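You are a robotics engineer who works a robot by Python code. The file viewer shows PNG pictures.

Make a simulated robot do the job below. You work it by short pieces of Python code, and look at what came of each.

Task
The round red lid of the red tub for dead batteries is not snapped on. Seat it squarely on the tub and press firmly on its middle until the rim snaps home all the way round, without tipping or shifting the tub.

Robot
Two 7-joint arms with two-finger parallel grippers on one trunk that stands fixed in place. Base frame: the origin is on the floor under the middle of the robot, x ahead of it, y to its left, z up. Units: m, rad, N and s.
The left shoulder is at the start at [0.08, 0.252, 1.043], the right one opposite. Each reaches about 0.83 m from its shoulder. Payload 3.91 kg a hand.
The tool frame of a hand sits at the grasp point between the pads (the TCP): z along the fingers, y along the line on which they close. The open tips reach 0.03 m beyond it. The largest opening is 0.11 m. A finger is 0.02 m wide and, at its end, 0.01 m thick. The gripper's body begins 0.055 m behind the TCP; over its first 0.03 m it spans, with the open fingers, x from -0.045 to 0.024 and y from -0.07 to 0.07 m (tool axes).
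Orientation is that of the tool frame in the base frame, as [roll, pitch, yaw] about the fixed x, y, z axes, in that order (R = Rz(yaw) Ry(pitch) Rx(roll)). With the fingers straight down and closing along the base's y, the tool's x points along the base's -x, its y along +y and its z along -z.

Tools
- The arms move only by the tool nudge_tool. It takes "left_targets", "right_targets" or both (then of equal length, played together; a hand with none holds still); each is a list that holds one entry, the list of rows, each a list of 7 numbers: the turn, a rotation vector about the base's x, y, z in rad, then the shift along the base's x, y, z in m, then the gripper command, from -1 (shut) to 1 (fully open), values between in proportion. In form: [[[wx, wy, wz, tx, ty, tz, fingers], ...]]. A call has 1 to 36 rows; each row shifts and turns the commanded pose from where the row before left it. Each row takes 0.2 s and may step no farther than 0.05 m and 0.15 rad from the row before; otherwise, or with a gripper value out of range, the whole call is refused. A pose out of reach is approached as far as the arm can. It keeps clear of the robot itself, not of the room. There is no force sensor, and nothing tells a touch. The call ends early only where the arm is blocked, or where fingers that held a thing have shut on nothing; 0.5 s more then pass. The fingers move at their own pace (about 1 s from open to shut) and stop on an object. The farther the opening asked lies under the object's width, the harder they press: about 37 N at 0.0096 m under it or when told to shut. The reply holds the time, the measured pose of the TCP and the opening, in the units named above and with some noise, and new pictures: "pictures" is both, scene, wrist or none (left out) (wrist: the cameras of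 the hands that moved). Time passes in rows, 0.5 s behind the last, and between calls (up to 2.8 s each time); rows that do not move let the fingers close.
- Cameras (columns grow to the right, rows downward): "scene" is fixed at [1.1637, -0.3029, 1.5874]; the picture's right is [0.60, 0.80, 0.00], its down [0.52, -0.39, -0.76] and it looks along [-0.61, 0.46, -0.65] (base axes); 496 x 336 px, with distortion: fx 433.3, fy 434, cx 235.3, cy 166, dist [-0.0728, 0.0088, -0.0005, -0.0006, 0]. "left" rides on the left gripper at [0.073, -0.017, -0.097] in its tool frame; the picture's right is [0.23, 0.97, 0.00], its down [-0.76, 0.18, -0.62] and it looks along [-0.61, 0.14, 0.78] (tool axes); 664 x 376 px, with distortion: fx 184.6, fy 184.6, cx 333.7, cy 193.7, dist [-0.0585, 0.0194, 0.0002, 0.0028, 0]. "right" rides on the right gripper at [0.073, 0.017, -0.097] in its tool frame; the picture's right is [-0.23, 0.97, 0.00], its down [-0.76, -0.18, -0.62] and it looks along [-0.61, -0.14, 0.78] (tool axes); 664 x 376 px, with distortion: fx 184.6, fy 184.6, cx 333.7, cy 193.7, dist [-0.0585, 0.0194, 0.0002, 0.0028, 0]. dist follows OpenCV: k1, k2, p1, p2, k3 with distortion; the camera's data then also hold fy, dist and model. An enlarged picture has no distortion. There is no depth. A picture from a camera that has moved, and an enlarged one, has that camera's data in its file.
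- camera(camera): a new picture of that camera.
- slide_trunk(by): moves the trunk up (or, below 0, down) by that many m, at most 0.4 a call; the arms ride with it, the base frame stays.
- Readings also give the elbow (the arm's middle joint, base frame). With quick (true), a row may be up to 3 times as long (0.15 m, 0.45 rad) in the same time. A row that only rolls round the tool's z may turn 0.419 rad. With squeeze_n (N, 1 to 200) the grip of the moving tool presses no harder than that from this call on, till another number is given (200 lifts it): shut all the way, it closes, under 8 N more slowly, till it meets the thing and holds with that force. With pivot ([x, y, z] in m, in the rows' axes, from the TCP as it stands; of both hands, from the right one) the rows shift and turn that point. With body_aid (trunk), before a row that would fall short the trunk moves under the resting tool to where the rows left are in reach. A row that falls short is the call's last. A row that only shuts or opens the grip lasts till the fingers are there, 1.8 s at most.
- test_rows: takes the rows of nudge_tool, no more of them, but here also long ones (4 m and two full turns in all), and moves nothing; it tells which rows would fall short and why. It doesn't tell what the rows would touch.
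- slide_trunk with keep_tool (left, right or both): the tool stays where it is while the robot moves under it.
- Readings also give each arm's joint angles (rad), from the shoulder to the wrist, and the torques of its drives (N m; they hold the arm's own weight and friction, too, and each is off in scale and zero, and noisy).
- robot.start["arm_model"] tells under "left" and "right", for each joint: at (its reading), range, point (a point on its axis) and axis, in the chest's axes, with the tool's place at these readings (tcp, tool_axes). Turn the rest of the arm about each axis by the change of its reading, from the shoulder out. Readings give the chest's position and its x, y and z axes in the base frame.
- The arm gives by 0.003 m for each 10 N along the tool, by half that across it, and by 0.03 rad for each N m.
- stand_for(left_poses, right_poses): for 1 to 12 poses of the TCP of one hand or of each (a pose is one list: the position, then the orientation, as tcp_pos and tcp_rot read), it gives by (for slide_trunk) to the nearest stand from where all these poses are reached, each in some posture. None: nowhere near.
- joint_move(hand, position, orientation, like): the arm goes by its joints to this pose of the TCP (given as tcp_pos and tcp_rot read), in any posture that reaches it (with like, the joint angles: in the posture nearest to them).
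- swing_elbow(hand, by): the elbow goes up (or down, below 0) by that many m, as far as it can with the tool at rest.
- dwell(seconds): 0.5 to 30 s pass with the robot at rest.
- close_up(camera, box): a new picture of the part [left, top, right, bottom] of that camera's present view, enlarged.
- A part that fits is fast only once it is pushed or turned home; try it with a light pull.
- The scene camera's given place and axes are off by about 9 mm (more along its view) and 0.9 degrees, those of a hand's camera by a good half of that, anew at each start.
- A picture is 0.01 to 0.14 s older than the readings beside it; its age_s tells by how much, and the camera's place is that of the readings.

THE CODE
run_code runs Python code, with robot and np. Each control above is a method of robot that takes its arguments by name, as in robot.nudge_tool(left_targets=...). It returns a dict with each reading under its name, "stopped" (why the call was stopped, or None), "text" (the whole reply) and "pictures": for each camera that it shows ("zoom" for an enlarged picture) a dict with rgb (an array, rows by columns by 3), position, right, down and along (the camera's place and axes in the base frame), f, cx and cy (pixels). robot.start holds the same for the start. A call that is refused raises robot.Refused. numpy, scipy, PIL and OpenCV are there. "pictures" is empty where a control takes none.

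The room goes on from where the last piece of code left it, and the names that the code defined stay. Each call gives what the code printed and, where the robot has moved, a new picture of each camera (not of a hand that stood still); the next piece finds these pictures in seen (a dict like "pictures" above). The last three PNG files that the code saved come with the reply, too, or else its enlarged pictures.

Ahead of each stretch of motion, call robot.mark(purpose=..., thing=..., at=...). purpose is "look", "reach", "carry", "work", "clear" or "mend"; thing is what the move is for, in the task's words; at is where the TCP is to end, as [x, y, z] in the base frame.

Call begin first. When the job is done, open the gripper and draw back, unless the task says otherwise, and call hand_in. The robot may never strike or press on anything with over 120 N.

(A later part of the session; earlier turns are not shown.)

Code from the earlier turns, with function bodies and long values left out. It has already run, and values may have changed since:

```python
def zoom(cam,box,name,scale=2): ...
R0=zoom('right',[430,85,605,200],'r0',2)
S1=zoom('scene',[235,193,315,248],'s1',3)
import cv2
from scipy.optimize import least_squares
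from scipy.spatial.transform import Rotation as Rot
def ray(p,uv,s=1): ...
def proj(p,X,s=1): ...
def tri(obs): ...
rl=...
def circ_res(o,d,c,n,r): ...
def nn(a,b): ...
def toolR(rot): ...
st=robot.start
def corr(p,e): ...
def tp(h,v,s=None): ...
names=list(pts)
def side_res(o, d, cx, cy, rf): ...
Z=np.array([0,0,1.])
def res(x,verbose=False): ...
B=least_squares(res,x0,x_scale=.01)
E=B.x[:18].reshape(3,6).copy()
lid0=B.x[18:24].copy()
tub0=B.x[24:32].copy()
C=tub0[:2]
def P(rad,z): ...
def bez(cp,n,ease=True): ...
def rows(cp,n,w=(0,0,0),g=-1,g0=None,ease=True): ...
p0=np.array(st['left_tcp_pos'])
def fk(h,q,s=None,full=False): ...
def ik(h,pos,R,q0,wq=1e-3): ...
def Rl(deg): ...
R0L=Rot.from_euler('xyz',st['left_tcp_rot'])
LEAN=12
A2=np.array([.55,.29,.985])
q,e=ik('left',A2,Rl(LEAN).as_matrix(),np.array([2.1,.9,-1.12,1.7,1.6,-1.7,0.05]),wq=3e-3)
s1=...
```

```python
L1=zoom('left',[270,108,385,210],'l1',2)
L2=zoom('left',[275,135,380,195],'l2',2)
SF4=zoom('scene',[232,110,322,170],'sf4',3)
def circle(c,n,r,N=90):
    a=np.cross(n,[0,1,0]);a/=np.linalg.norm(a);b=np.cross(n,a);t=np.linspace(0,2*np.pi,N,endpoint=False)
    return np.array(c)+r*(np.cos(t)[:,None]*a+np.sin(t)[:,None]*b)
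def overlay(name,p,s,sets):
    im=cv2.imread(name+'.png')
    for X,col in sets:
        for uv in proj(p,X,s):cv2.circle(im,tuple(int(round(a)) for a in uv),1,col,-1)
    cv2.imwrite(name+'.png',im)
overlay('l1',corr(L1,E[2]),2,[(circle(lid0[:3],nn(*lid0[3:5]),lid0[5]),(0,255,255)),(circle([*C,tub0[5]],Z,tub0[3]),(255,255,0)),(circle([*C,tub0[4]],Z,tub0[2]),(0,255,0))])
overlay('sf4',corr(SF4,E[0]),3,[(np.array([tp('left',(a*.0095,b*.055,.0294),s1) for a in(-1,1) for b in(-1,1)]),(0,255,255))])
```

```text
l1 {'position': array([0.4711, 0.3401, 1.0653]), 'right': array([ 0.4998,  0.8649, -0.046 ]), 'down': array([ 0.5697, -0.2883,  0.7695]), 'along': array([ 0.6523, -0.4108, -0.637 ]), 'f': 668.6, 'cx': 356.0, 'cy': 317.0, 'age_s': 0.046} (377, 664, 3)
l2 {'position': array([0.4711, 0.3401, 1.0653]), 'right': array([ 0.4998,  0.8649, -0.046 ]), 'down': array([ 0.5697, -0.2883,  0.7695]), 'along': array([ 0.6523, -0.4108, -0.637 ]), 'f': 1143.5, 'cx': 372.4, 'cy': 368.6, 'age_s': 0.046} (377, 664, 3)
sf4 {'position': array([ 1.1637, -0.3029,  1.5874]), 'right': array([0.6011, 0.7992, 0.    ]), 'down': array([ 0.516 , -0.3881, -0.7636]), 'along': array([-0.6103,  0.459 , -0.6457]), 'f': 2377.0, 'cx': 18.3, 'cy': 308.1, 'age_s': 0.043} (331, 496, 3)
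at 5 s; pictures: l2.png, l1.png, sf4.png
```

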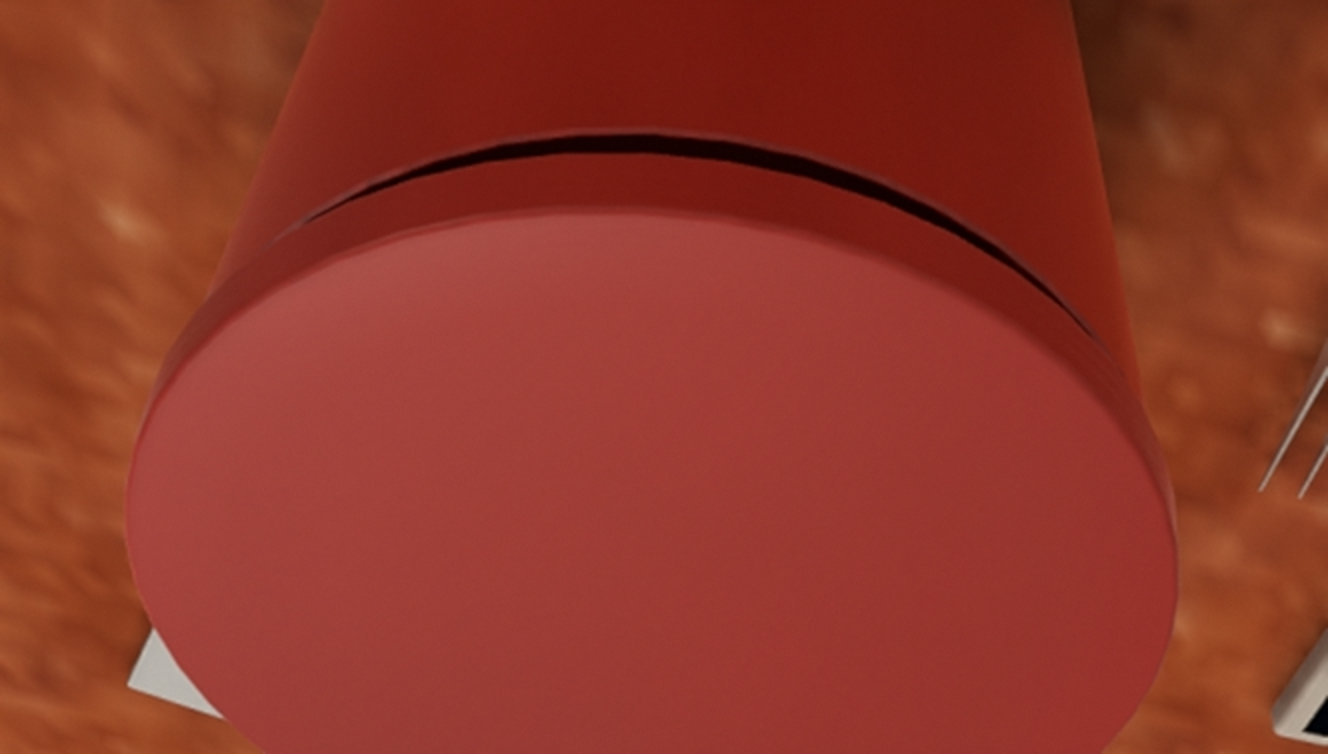

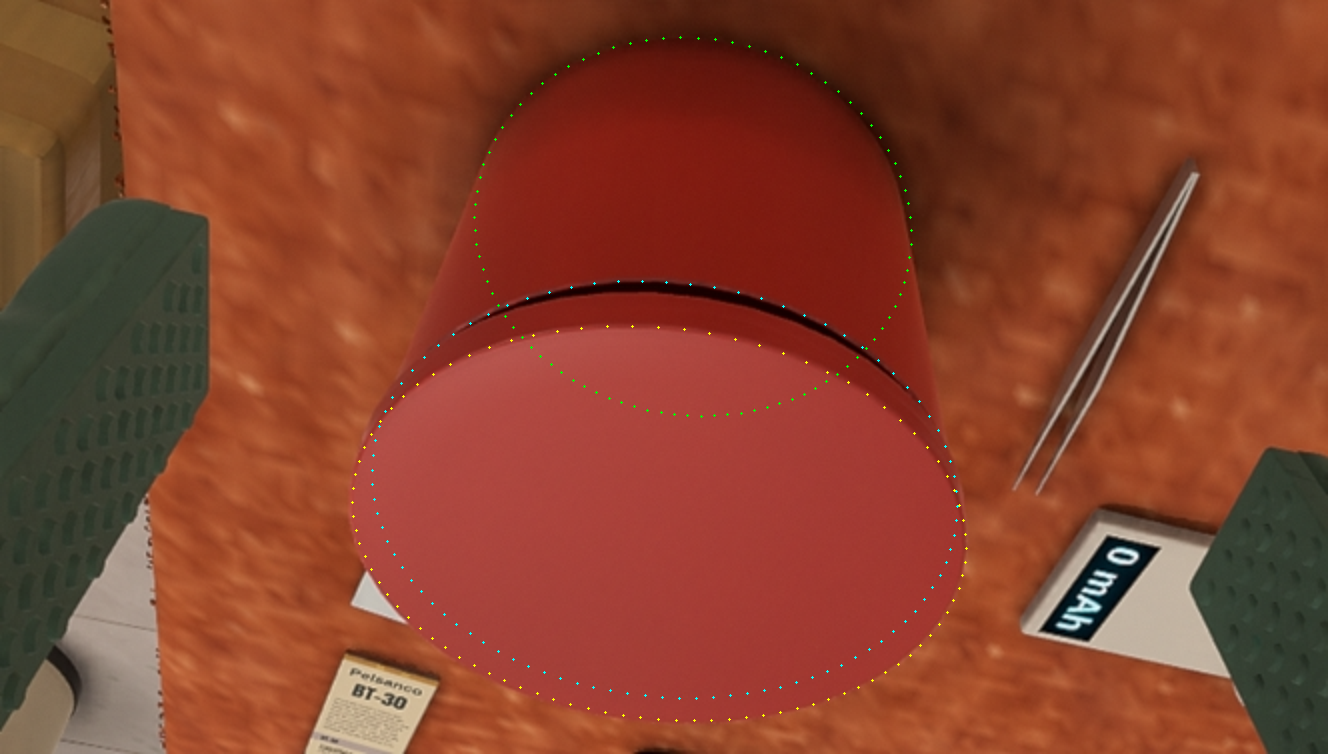

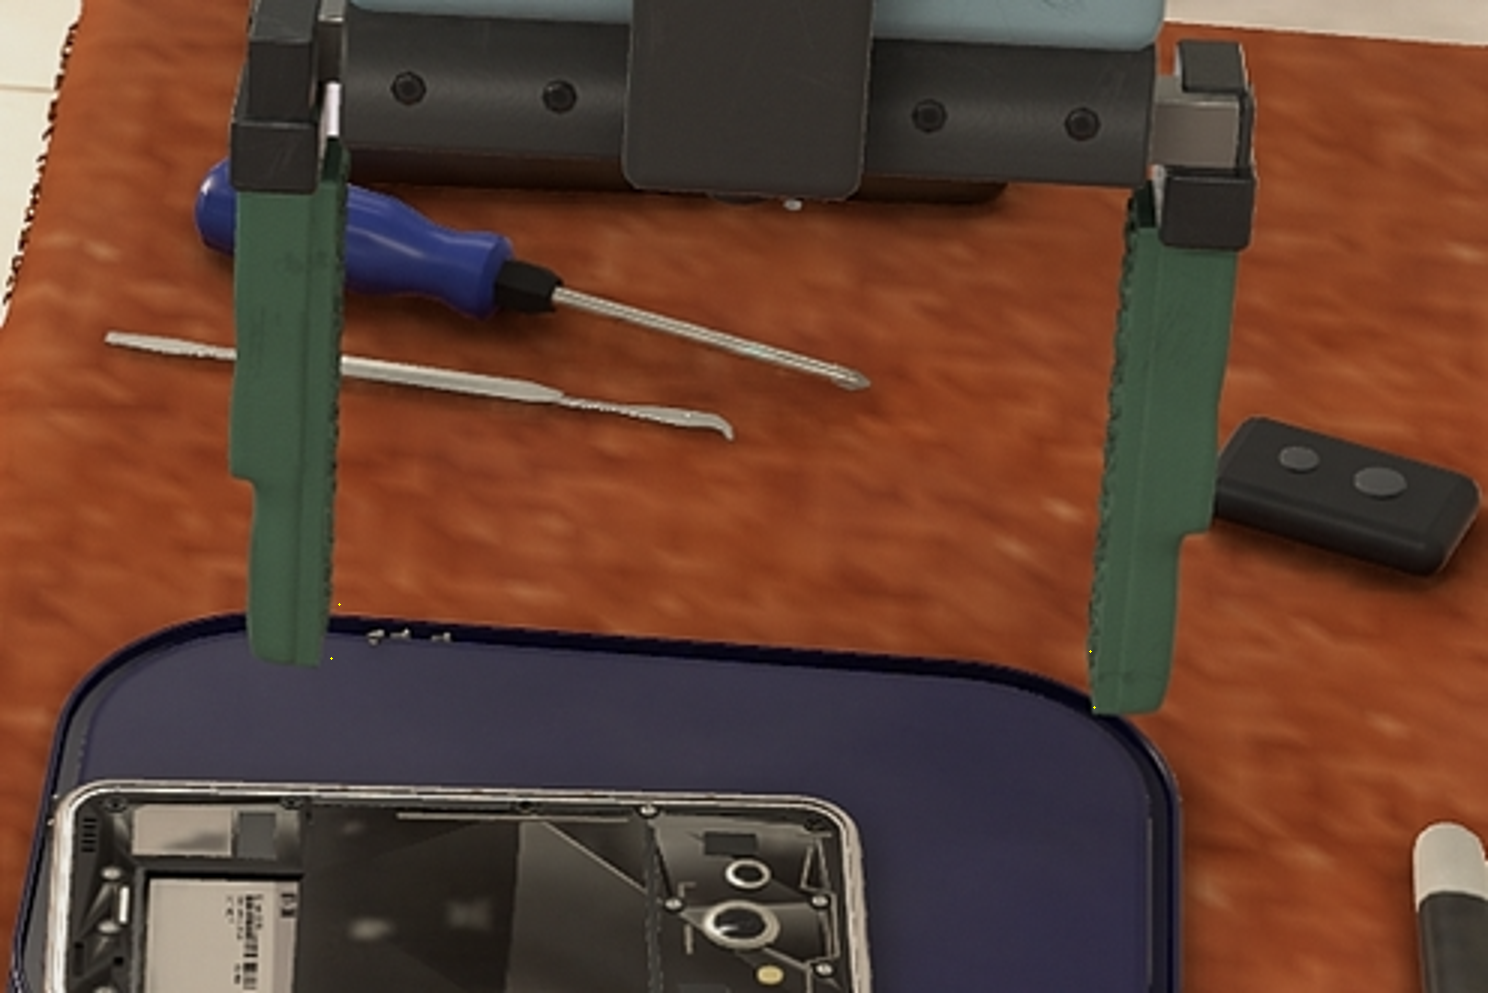

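```python
ll2=[(600,211),(450,226),(330,264),(220,337),(160,405),(127,500),(140,600),(190,685),(262,750),(750,222),(900,268),(1020,335),(1120,430),(1170,520),(1177,590),(1150,690),(1108,748)]
ll1=[(450,655),(560,703),(700,723),(800,710),(880,680)]
rimL=[(330,203),(420,165),(520,137),(620,129),(720,134),(820,158),(920,198),(1010,250),(1070,303)]
skL=[(330,209),(420,177),(520,158),(620,153),(720,159),(820,182),(920,219),(1010,266),(1070,314)]
skS=[(400,838),(500,885),(600,915),(750,934),(900,920),(1000,888)]
sideL2=[(325,3),(275,140),(222,268),(1071,3),(1103,190),(1137,375)]
baseL1=[(520,107),(590,58),(680,38),(770,54),(850,107),(895,170)]
def res2(x,verbose=False):
    E=x[:18].reshape(3,6);lid=x[18:24];cx,cy,rb,rt,zb,zt=x[24:30];h=x[-1];fg=x[32:34]
    def od(c,p,uv,s):
        q=corr(p,E[c]);return q['position'],ray(q,uv,s)
    n=nn(*lid[3:5]);rf=lambda z:rb+(rt-rb)*(z-zb)/(zt-zb)
    o=[circ_res(*od(2,L2,ll2,2),lid[:3],n,lid[5]),circ_res(*od(2,L1,ll1,2),lid[:3],n,lid[5]),circ_res(*od(2,L2,rimL,2),np.array([cx,cy,zt]),Z,rt),
       circ_res(*od(2,L2,skL,2),lid[:3]-h*n,n,lid[5]),circ_res(*od(0,S1,skS,3),lid[:3]-h*n,n,lid[5]),side_res(*od(2,L2,sideL2,2),cx,cy,rf),circ_res(*od(2,L1,baseL1,2),np.array([cx,cy,zb]),Z,rb)]
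    for uv,b in(((320,666),-1),((1094,712),1)):
        oo,d=od(0,SF4,uv,3);vv=tp('left',(-fg[0],b*.055,fg[1]),s1)-oo;o.append((vv-d[0]*(vv@d[0]))*.7)
    if verbose:print([np.sqrt(np.mean(a**2)).round(5) for a in o])
    return np.r_[res(x[:-1],verbose),np.concatenate(o)/.0006]
B2=least_squares(res2,np.r_[B.x,.009],x_scale=.01);res2(B2.x,True);sd=np.sqrt(np.diag(np.linalg.inv(B2.jac.T@B2.jac)))
print(B2.x[:18].reshape(3,6));print('lid',B2.x[18:24],sd[18:24]);print('tub',B2.x[24:32],sd[24:32]);print(B2.x[32:34],B2.x[-1])
E=B2.x[:18].reshape(3,6).copy();lid0=B2.x[18:24].copy();tub0=B2.x[24:32].copy();C=tub0[:2];HS=B2.x[-1]
d=lid0[:2]-C;print('offset',d,np.linalg.norm(d),np.degrees(np.arctan2(d[1],d[0])),'tilt dir',np.degrees(np.arctan2(lid0[4],lid0[3])))
q=corr(L2,E[2]);dd=ray(q,[(300,226),(1098,340)],2);X=q['position']+((tub0[5]-q['position'][2])/dd[:,2])[:,None]*dd
a=np.degrees(np.arctan2(X[:,1]-C[1],X[:,0]-C[0]))%360;print(a,a.mean()-180)
```

```text
[np.float64(0.0004), np.float64(0.00055), np.float64(0.00021), np.float64(0.00017), np.float64(0.00031), np.float64(0.00042), np.float64(0.00026), np.float64(0.00071), np.float64(0.00031)]
prior 0.94 2.9
known 0.53 1.14
pts 0.22 0.75
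lid 0.69 1.49
side 0.44 1.02
base 0.63 1.95
rim 0.47 0.76
lab 0.45 1.04
flat 0.18 0.25
[[ 0.0086 -0.0047  0.0127  0.017   0.0006  0.0018]
 [-0.0019 -0.0021  0.0145  0.0076 -0.0027 -0.0037]
 [-0.0039  0.0027  0.0048  0.0005 -0.0009 -0.0039]]
lid [ 0.6562  0.2028  0.8585  0.0509 -0.0455  0.0689] [0.0003 0.0004 0.001  0.003  0.0025 0.0001]
tub [0.6522 0.2062 0.0601 0.0657 0.7456 0.8512 0.8252 0.7747] [0.0004 0.0005 0.0002 0.0003 0.0012 0.001  0.0012 0.0012]
[0.0096 0.0291] 0.009744434418707053
offset [ 0.004  -0.0033] 0.0052057903427415635 -39.93632909499475 tilt dir -41.8272869995788
[188.664   95.3394] -37.99832712658724
at 5 s; pictures: none, as the robot has not moved
```

```python
Rprev=Rl(LEAN)
ang=np.radians(-40);u=np.array([np.cos(ang),np.sin(ang)]);v=np.array([-u[1],u[0],0]);u3=np.r_[u,0]
Rg=Rot.from_euler('xyz',[np.pi,0,np.pi+ang])
cp=[A2,P(.07,.945),P(.104,.945),P(.088,.869)]
ra=rows(cp,11,(Rl(LEAN)*Rprev.inv()).as_rotvec(),-1,1)
c,_=bez(cp,11)
for p in c:
    t=p+Rl(LEAN).apply([.01,0,.03]);print(round((t[:2]-C)@u,4),round(t[2],4))
t=robot.test_rows(left_targets=[ra]);print(t['text'])
if 'every row is in reach' in t['text']:
    robot.mark(purpose='reach',thing='round red lid of the tub for dead batteries',at=[float(a) for a in cp[-1]])
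    s2=robot.nudge_tool(left_targets=[ra]);print(s2['text']);cmd=cp[-1].copy();print(cmd)
```

```text
-0.1357 0.9536
-0.1232 0.9511
-0.1037 0.9473
-0.078 0.9423
-0.0476 0.9363
-0.0141 0.9293
0.0201 0.9212
0.0525 0.9107
0.0783 0.8938
0.0877 0.8699
0.0867 0.8501
0.0845 0.8376
every row is in reach
clock: 7.5
left_tcp_pos: [0.7204, 0.1518, 0.8684]
left_tcp_rot: [-3.139, 0.208, 2.444]
left_finger_gap: 0.0
left_joint angles: [2.049, 0.232, -1.232, 0.784, 1.312, -1.513, -0.183]
left_joint torques: [23.05, 0.12, 5.23, 2.5, 0.03, 0.23, 0.13]
left_elbow: [0.4096, 0.2992, 1.0211]
right_tcp_pos: [0.5562, -0.0314, 0.9956]
right_tcp_rot: [-3.14, 0.001, 3.142]
right_finger_gap: 0.1099
right_joint angles: [2.264, 0.185, -1.29, 1.316, -1.539, 1.888, -1.99]
right_joint torques: [20.94, 0.81, 8.25, 0.62, -0.05, 0.21, 0.1]
right_elbow: [0.408, -0.2869, 1.0887]
left joints allow a turn about the tool's z of: [2.793, -3.142]
trunk travel left (down, up): [-0.305, 0.21]
chest position: [0.0636, -0.0005, 1.0537]
chest axes: [[0.835, 0.0, -0.5502], [0.0, 1.0, 0.0], [0.5502, 0.0, 0.835]]
[0.7196 0.1496 0.869 ]
at 7 s; pictures: scene, left
```

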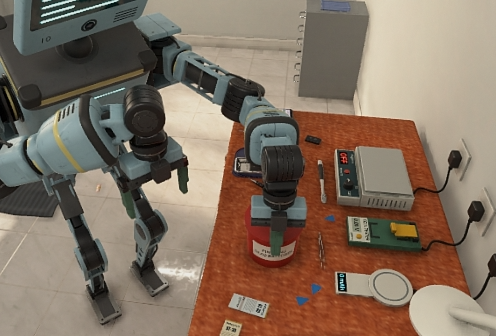

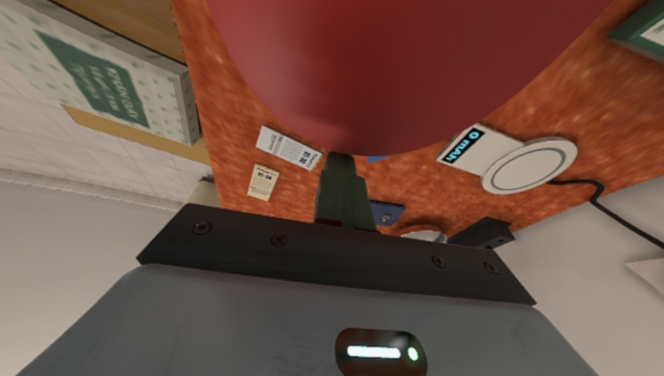

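```python
def model_sets(lid=None):
    lid=lid0 if lid is None else lid
    return [(circle(lid[:3],nn(*lid[3:5]),lid[5]),(0,255,255)),(circle([*C,tub0[5]],Z,tub0[3]),(255,255,0)),(circle([*C,tub0[4]],Z,tub0[2]),(0,255,0))]
L3=zoom('left',[200,10,520,200],'l3',2);overlay('l3',corr(L3,E[2]),2,model_sets()[:2])
R3=zoom('right',[430,85,605,200],'r3',2);overlay('r3',corr(R3,E[1]),2,model_sets())
def rv(p):
    p=np.array(p);return np.array([(p[:2]-C)@u,(p[:2]-C)@v[:2],p[2]])
print(rv(s2['left_tcp_pos']))
print(robot.camera(camera='left').keys())
```

```text
l3 {'position': array([0.638 , 0.1967, 0.9483]), 'right': array([ 0.4544,  0.8895, -0.0488]), 'down': array([ 0.5876, -0.2581,  0.7669]), 'along': array([ 0.6696, -0.3771, -0.6399]), 'f': 348.2, 'cx': 283.4, 'cy': 364.3, 'age_s': 0.024} (377, 664, 3)
r3 {'position': array([ 0.4824, -0.0133,  1.0918]), 'right': array([0.2258, 0.9742, 0.0013]), 'down': array([ 0.7611, -0.1773,  0.624 ]), 'along': array([ 0.6081, -0.1399, -0.7815]), 'f': 581.2, 'cx': -257.6, 'cy': 356.0, 'age_s': 0.034} (377, 664, 3)
[0.0872 0.0022 0.8684]
dict_keys(['stopped', 'text', 'taken', 'pictures'])
at 7 s; pictures: l3.png, r3.png
```

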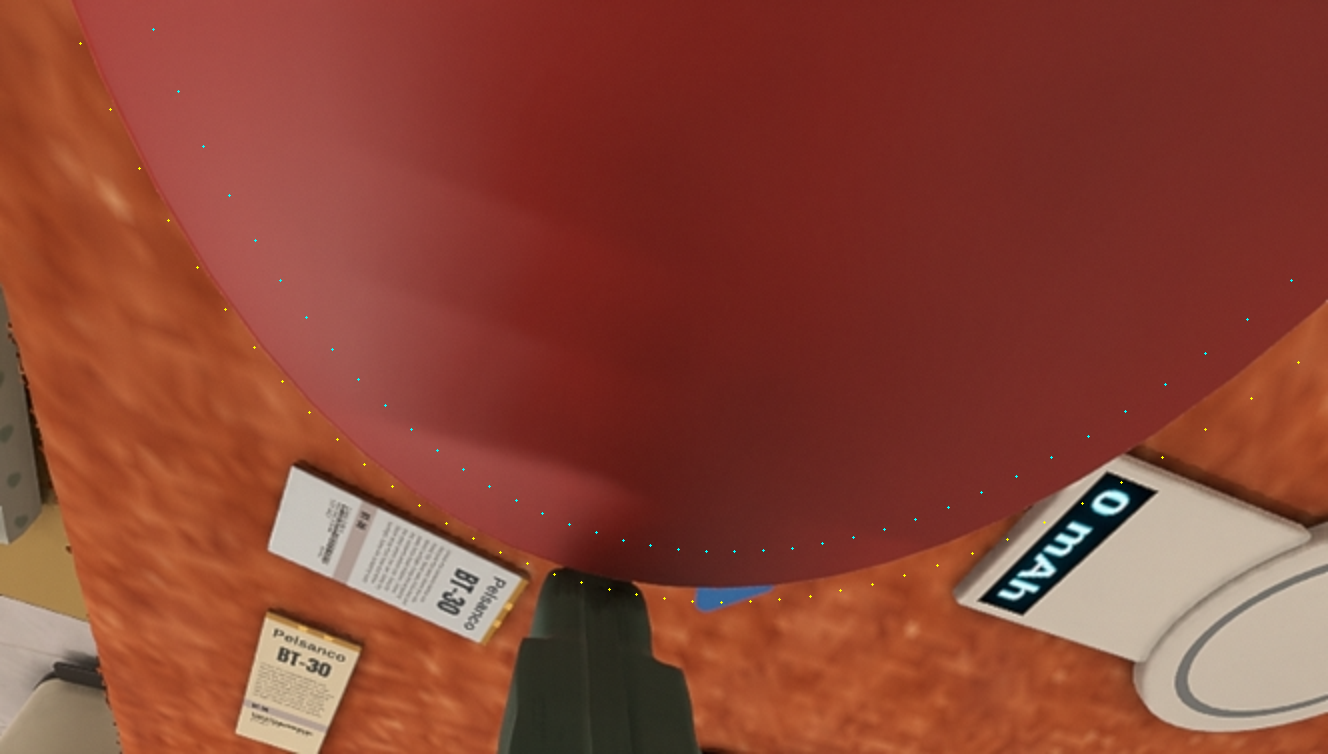

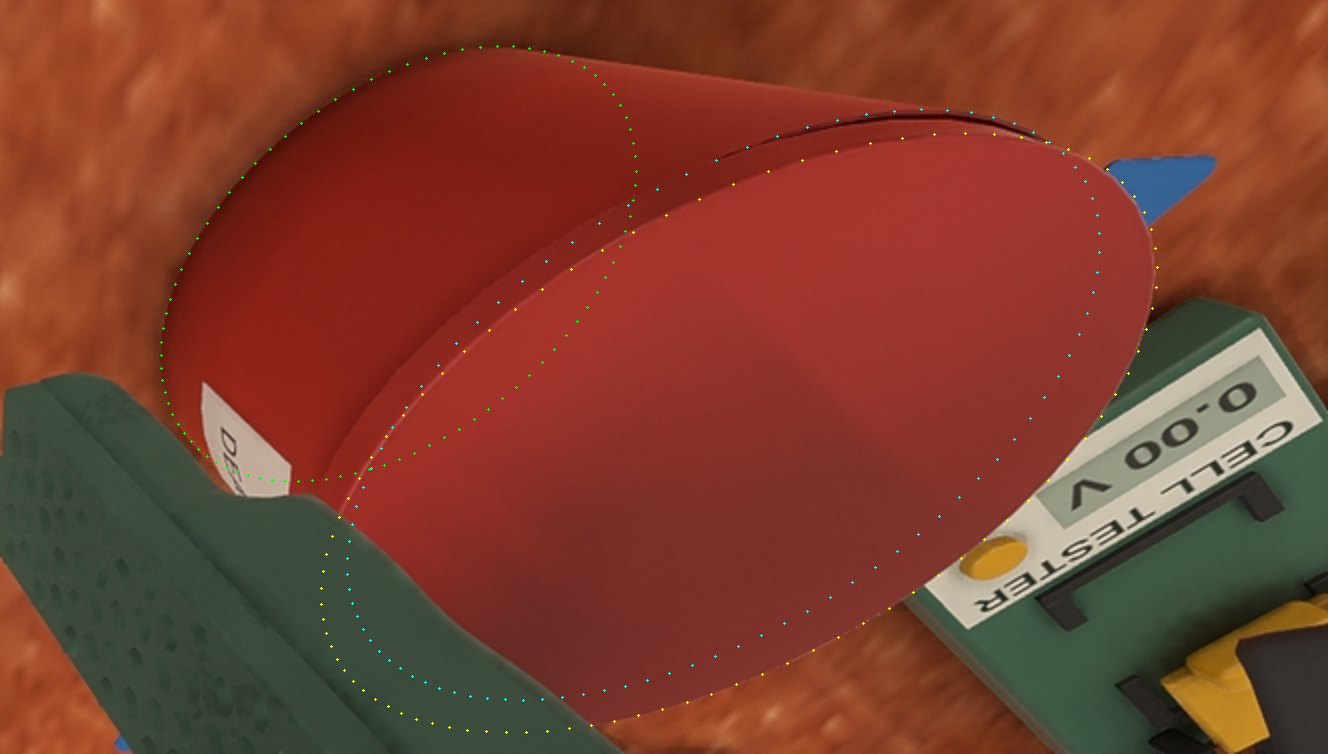

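```python
ll3=[(73,5),(118,115),(172,220),(235,312),(330,420),(440,511),(530,557),(640,583),(740,587),(850,571),(960,540),(1080,482),(1200,403),(1320,305)]
lm={'b1':(295,464),'b2':(269,549),'b3':(519,576),'b4':(478,642),'c1':(267,616),'c2':(360,654)}
XL=dict(zip(names,B2.x[34:-1].reshape(-1,3)))
def f3(x):
    q=corr(L3,E[2]);R=Rot.from_rotvec(x[3:]);t=np.array(s2['left_tcp_pos'])
    q['position']=t+x[:3]+R.apply(q['position']-t)
    for k in('right','down','along'):q[k]=R.apply(q[k])
    o=[circ_res(q['position'],ray(q,ll3,2),lid0[:3],nn(*lid0[3:5]),lid0[5])/.0005]
    for k,uv in lm.items():
        d=ray(q,uv,2)[0];vv=XL[k]-q['position'];o.append((vv-d*(vv@d))/.001)
    return np.r_[np.concatenate(o),x[:3]/.002,x[3:]/.008]
r=least_squares(f3,np.zeros(6),x_scale=.001);print(r.x,r.x[:3]@u3,r.x[:3]@v,np.std(r.fun))
S5=zoom('scene',[235,215,318,270],'s5',3)
overlay('s5',corr(S5,E[0]),3,[(np.array([tp('left',(a*.0095,b*.009,.0294),s2) for a in(-1,1) for b in(-1,0,1)]),(255,255,255))]+model_sets())
```

```text
[0.001  0.0008 0.0026 0.0075 0.0038 0.0018] 0.0002730999675469452 0.00126579480621035 0.5687635833793472
s5 {'position': array([ 1.1637, -0.3029,  1.5874]), 'right': array([0.6011, 0.7992, 0.    ]), 'down': array([ 0.516 , -0.3881, -0.7636]), 'along': array([-0.6103,  0.459 , -0.6457]), 'f': 2569.4, 'cx': 1.5, 'cy': -290.3, 'age_s': 0.021} (331, 496, 3)
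at 7 s; pictures: s5.png
```

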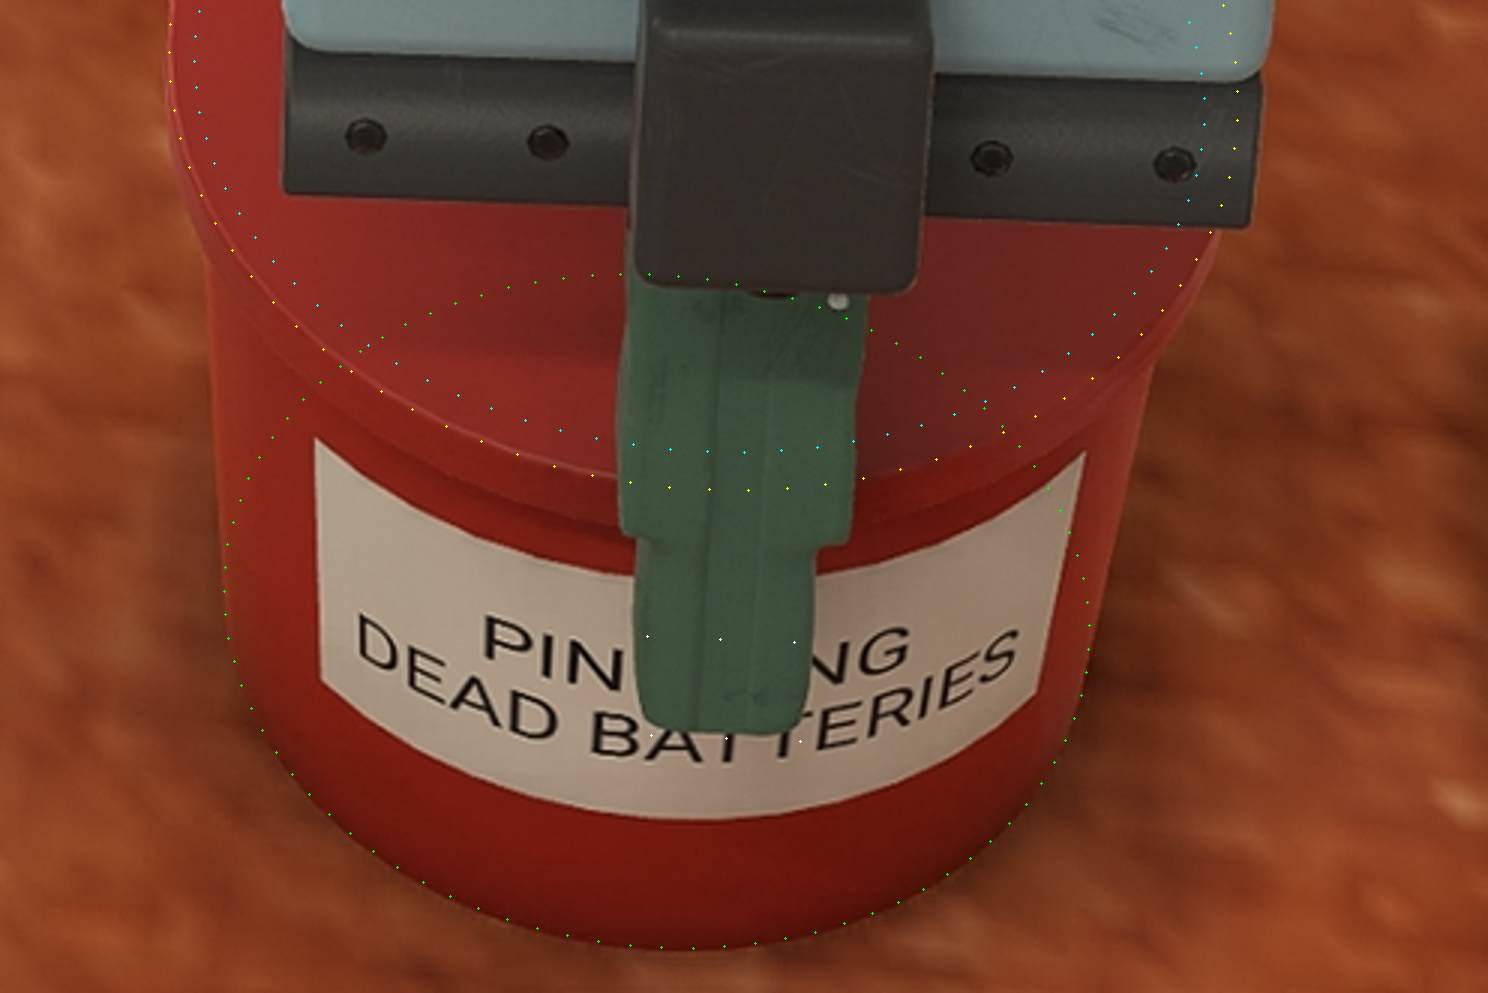

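```python
def row(du=0,dv=0,dz=0,w=(0,0,0),g=-1): return [*map(float,w),*map(float,u3*du+v*dv+Z*dz),g]
rp=[row(-.003,-.0012),row(-.003,-.0008)]+[row(-.00155,0,.0005)]*4
end=np.array(s2['left_tcp_pos'])+np.array(rp)[:,3:6].sum(0)
robot.mark(purpose='work',thing='round red lid: seat it squarely on the tub',at=[float(a) for a in end])
s3=robot.nudge_tool(left_targets=[rp]);print(s3['text']);print(rv(s3['left_tcp_pos']))
R4=zoom('right',[430,85,605,200],'r4',2);overlay('r4',corr(R4,E[1]),2,model_sets())
S6=zoom('scene',[235,215,318,270],'s6',3);overlay('s6',corr(S6,E[0]),3,model_sets())
```

```text
clock: 8.9
left_tcp_pos: [0.7084, 0.1575, 0.8717]
left_tcp_rot: [-3.139, 0.208, 2.444]
left_finger_gap: 0.0
left_joint angles: [2.035, 0.29, -1.225, 0.894, 1.312, -1.532, -0.133]
left_joint torques: [22.52, -0.46, 6.0, 2.27, 0.09, 0.2, 0.09]
left_elbow: [0.4055, 0.3212, 1.0158]
right_tcp_pos: [0.5561, -0.0313, 0.9956]
right_tcp_rot: [-3.14, 0.001, 3.142]
right_finger_gap: 0.1099
right_joint angles: [2.264, 0.185, -1.29, 1.316, -1.539, 1.888, -1.99]
right_joint torques: [20.28, 1.47, 8.23, 0.44, -0.01, 0.23, 0.15]
right_elbow: [0.408, -0.2869, 1.0887]
left joints allow a turn about the tool's z of: [2.793, -3.142]
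trunk travel left (down, up): [-0.305, 0.21]
chest position: [0.0634, -0.0004, 1.0537]
chest axes: [[0.8351, -0.0001, -0.5501], [0.0, 1.0, -0.0001], [0.5501, 0.0001, 0.8351]]
[ 0.0743 -0.0012  0.8717]
r4 {'position': array([ 0.4822, -0.0132,  1.0918]), 'right': array([0.2258, 0.9742, 0.0011]), 'down': array([ 0.7611, -0.1772,  0.624 ]), 'along': array([ 0.6081, -0.14  , -0.7814]), 'f': 581.2, 'cx': -257.6, 'cy': 356.0, 'age_s': 0.027} (377, 664, 3)
s6 {'position': array([ 1.1637, -0.3029,  1.5874]), 'right': array([0.6011, 0.7992, 0.    ]), 'down': array([ 0.516 , -0.3881, -0.7636]), 'along': array([-0.6103,  0.459 , -0.6457]), 'f': 2569.4, 'cx': 1.5, 'cy': -290.3, 'age_s': 0.047} (331, 496, 3)
at 9 s; pictures: scene, left, r4.png, s6.png
```

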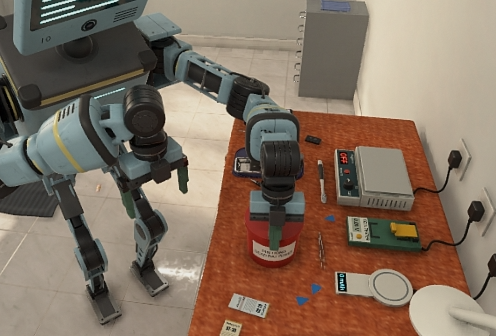

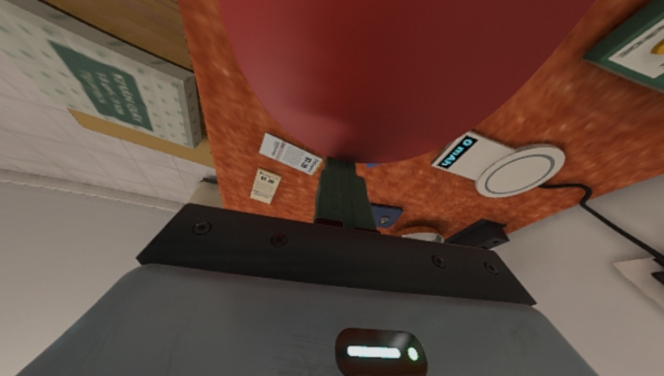

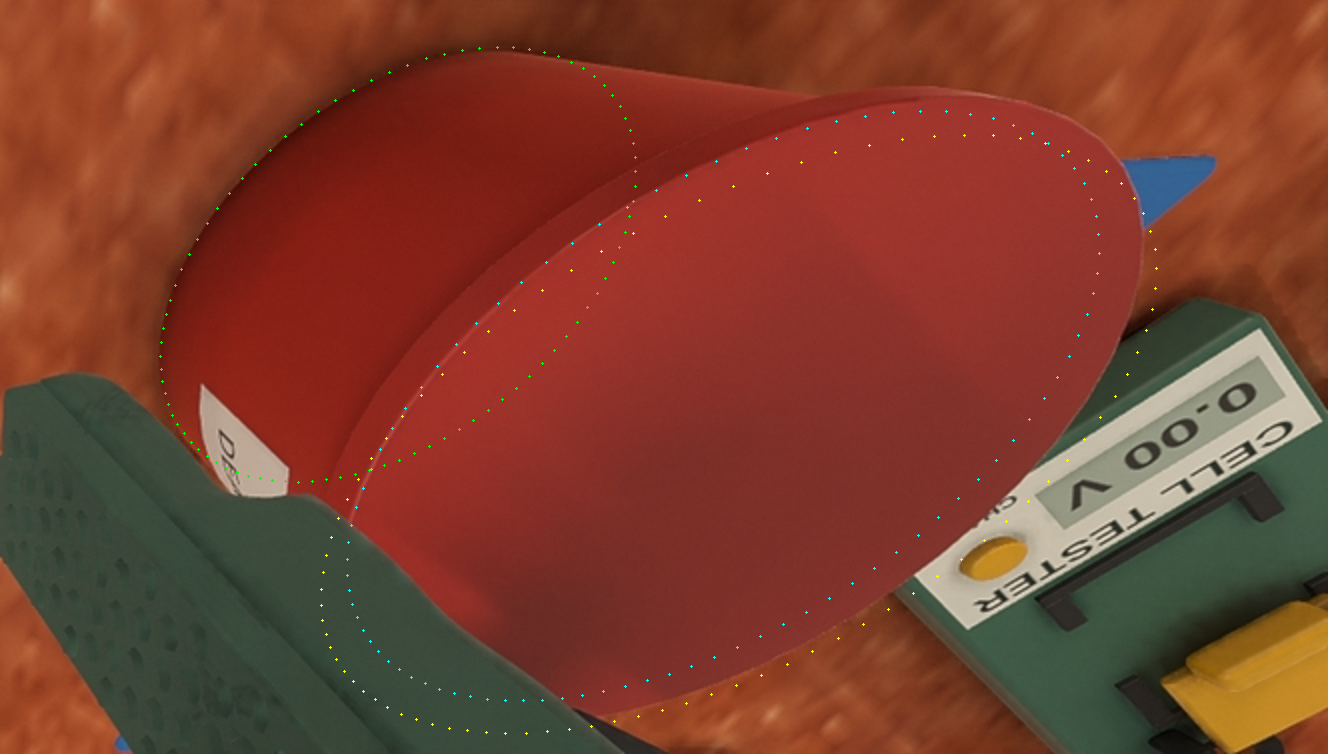

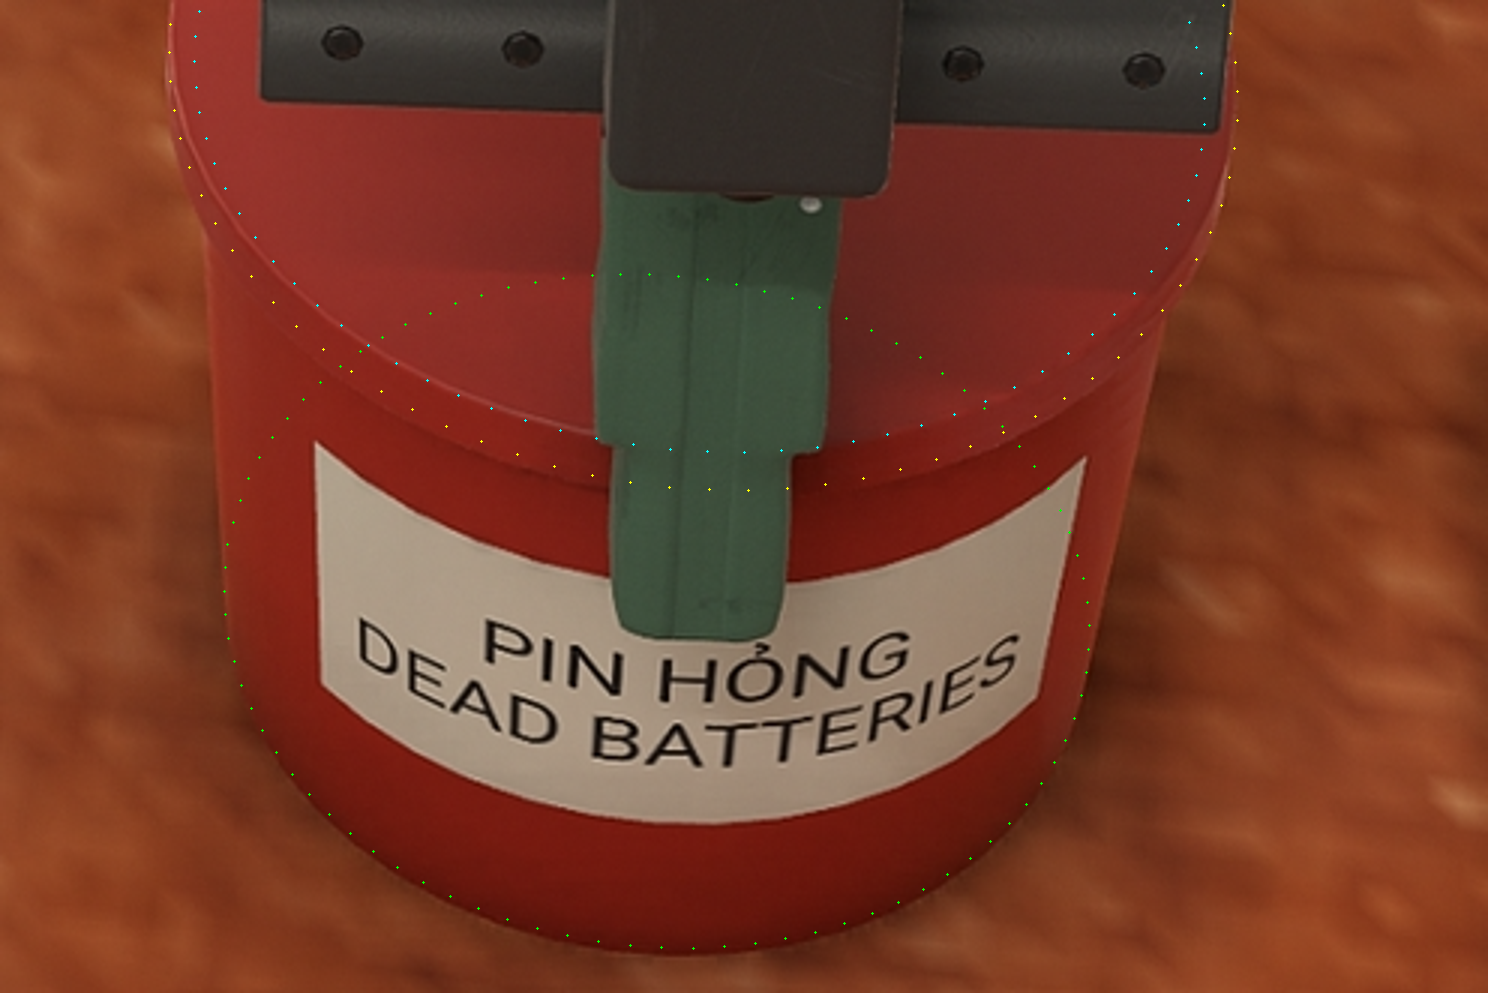

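```python
rl4=[(352,515),(385,437),(450,352),(540,268),(620,210),(720,160),(820,120),(920,98),(1010,98),(1070,117),(1115,155),(1141,215),(1140,280),(1115,355),(1065,435),(1000,502),(920,572),(820,634),(720,681),(620,712)]
sl6=[(172,40),(190,140),(240,232),(320,315),(420,378),(520,416),(590,432),(860,436),(950,410),(1050,368),(1140,302),(1200,222),(1230,130)]
def fitlid(obs,x0=None):
    def f(x):return np.concatenate([circ_res(corr(p,E[c])['position'],ray(corr(p,E[c]),uv,s),x[:3],nn(*x[3:5]),lid0[5]) for c,p,uv,s in obs])
    r=least_squares(f,lid0[:5],x_scale=.01);return np.r_[r.x,lid0[5]],np.std(r.fun)
lid1,e=fitlid([(1,R4,rl4,2),(0,S6,sl6,3)]);print(lid1,e,rv(lid1[:3]),np.degrees(np.hypot(*lid1[3:5])))
print(fitlid([(1,R4,rl4,2)]),fitlid([(1,R0,rl,2)]))
R5=zoom('right',[510,85,605,135],'r5',2)
S7=zoom('scene',[235,215,318,270],'s7',3)
```

```text
[ 0.6523  0.206   0.8556 -0.0056 -0.0013  0.0689] 0.00029666014308906064 [ 0.0001 -0.0001  0.8556] 0.329229481323371
(array([ 0.6527,  0.2063,  0.8551, -0.0033, -0.0059,  0.0689]), np.float64(0.0002868768062730098)) (array([ 0.6572,  0.2053,  0.8564,  0.0413, -0.047 ,  0.0689]), np.float64(0.00038013676174435774))
r5 {'position': array([ 0.4822, -0.0132,  1.0918]), 'right': array([0.2258, 0.9742, 0.0011]), 'down': array([ 0.7611, -0.1772,  0.624 ]), 'along': array([ 0.6081, -0.14  , -0.7814]), 'f': 1302.9, 'cx': -1286.1, 'cy': 799.5, 'age_s': 0.027} (377, 664, 3)
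s7 {'position': array([ 1.1637, -0.3029,  1.5874]), 'right': array([0.6011, 0.7992, 0.    ]), 'down': array([ 0.516 , -0.3881, -0.7636]), 'along': array([-0.6103,  0.459 , -0.6457]), 'f': 2569.4, 'cx': 1.5, 'cy': -290.3, 'age_s': 0.047} (331, 496, 3)
at 9 s; pictures: r5.png, s7.png
```

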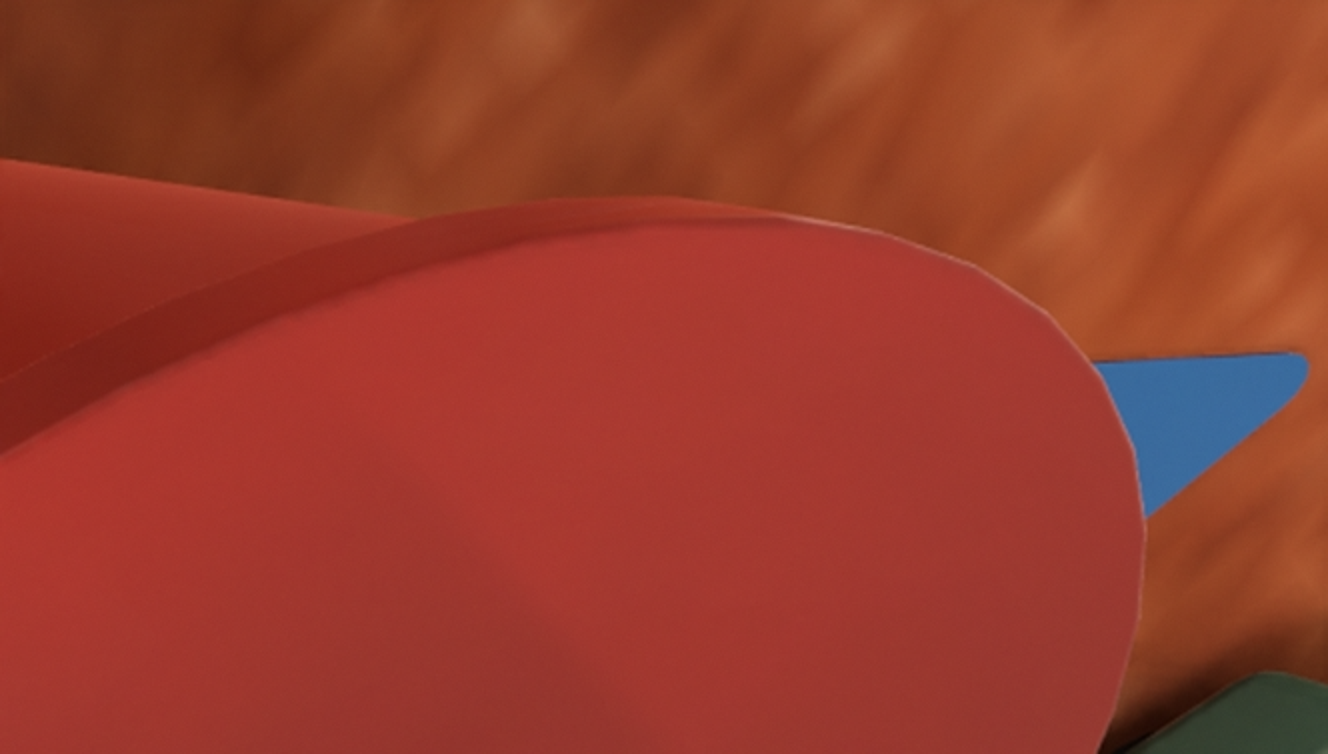

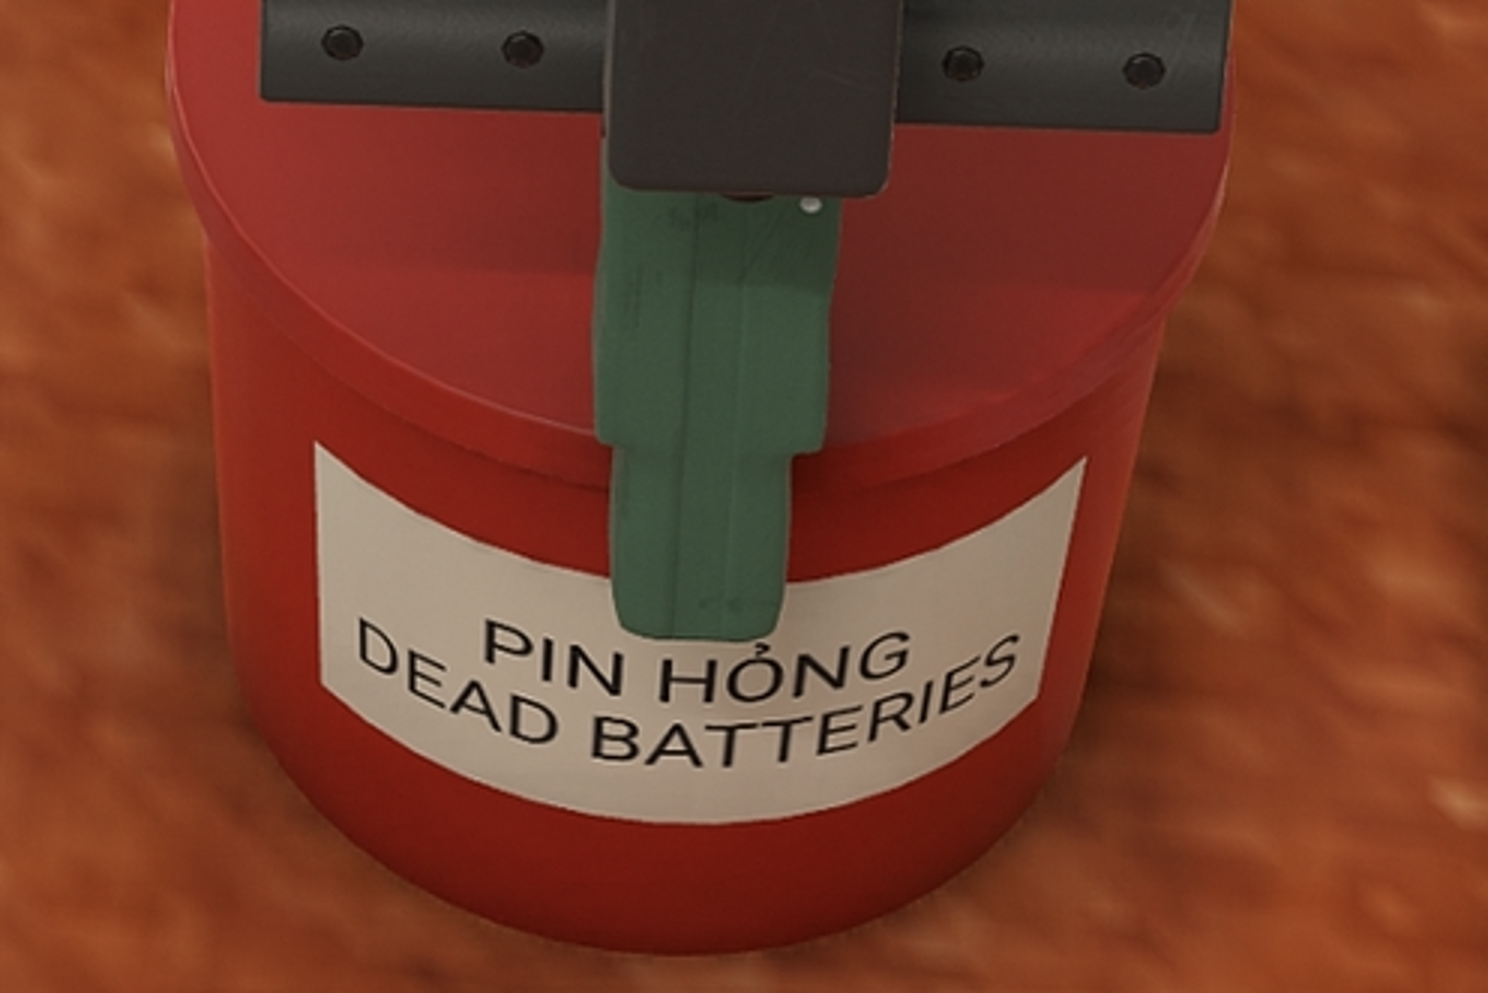

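```python
pc=np.array(s3['left_tcp_pos'])
mid=np.r_[lid1[:2]+u*.0005,.893]
cp=[pc,P(.098,.912),P(.05,.93),P(.0,.925),mid]
n=9;rb=rows(cp,n);wt=(Rg*Rl(LEAN).inv()).as_rotvec()
fr=np.array([0,0,.1,.2,.25,.25,.15,.05,0])
for r_,f_ in zip(rb,fr):r_[:3]=[*map(float,wt*f_)]
c,_=bez(cp,n)
for p,f_ in zip(c,np.r_[0,np.cumsum(fr)]):
    print(rv(p+Rl(LEAN*(1-f_)).apply([.01,0,.03])))
t=robot.test_rows(left_targets=[rb+[row(dz=-.03)]]);print(t['text'])
if 'every row is in reach' in t['text']:
    robot.mark(purpose='reach',thing='middle of the round red lid',at=[float(a) for a in mid])
    s4=robot.nudge_tool(left_targets=[rb]);print(s4['text']);print(rv(s4['left_tcp_pos']))
    R6=zoom('right',[430,85,605,200],'r6',2);overlay('r6',corr(R6,E[1]),2,model_sets(lid1))
    S8=zoom('scene',[235,215,318,270],'s8',3);overlay('s8',corr(S8,E[0]),3,model_sets(lid1))
```

```text
[ 0.0708 -0.0012  0.8403]
[ 0.0741 -0.001   0.8469]
[ 0.0764 -0.0007  0.8588]
[ 0.0702 -0.0003  0.8735]
[ 0.0539 -0.0001  0.884 ]
[ 0.0334 -0.0001  0.8883]
[ 0.0136 -0.      0.8871]
[-0.0015 -0.      0.8803]
[-0.0084 -0.      0.8703]
[-0.0094 -0.0001  0.863 ]
every row is in reach
clock: 11.1
left_tcp_pos: [0.6524, 0.2031, 0.8919]
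left_tcp_rot: [3.14, 0.0, 2.445]
left_finger_gap: 0.0
left_joint angles: [2.068, 0.422, -1.264, 1.107, 1.374, -1.778, -0.045]
left_joint torques: [21.93, 0.1, 6.79, 1.45, 0.03, -0.02, 0.08]
left_elbow: [0.3938, 0.3627, 1.0234]
right_tcp_pos: [0.5561, -0.0313, 0.9956]
right_tcp_rot: [-3.14, 0.001, 3.142]
right_finger_gap: 0.1099
right_joint angles: [2.264, 0.185, -1.29, 1.316, -1.539, 1.888, -1.99]
right_joint torques: [20.35, 1.44, 7.94, 0.35, -0.02, 0.16, 0.09]
right_elbow: [0.408, -0.2869, 1.0887]
left joints allow a turn about the tool's z of: [2.967, -3.142]
trunk travel left (down, up): [-0.305, 0.21]
chest position: [0.0635, -0.0004, 1.0537]
chest axes: [[0.8351, 0.0, -0.5501], [0.0, 1.0, -0.0001], [0.5501, 0.0001, 0.8351]]
[ 0.0021 -0.0022  0.8919]
r6 {'position': array([ 0.4823, -0.0132,  1.0918]), 'right': array([0.2258, 0.9742, 0.0011]), 'down': array([ 0.7612, -0.1772,  0.6239]), 'along': array([ 0.608 , -0.14  , -0.7815]), 'f': 581.2, 'cx': -257.6, 'cy': 356.0, 'age_s': 0.037} (377, 664, 3)
s8 {'position': array([ 1.1637, -0.3029,  1.5874]), 'right': array([0.6011, 0.7992, 0.    ]), 'down': array([ 0.516 , -0.3881, -0.7636]), 'along': array([-0.6103,  0.459 , -0.6457]), 'f': 2569.4, 'cx': 1.5, 'cy': -290.3, 'age_s': 0.024} (331, 496, 3)
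at 11 s; pictures: scene, left, r6.png, s8.png
```

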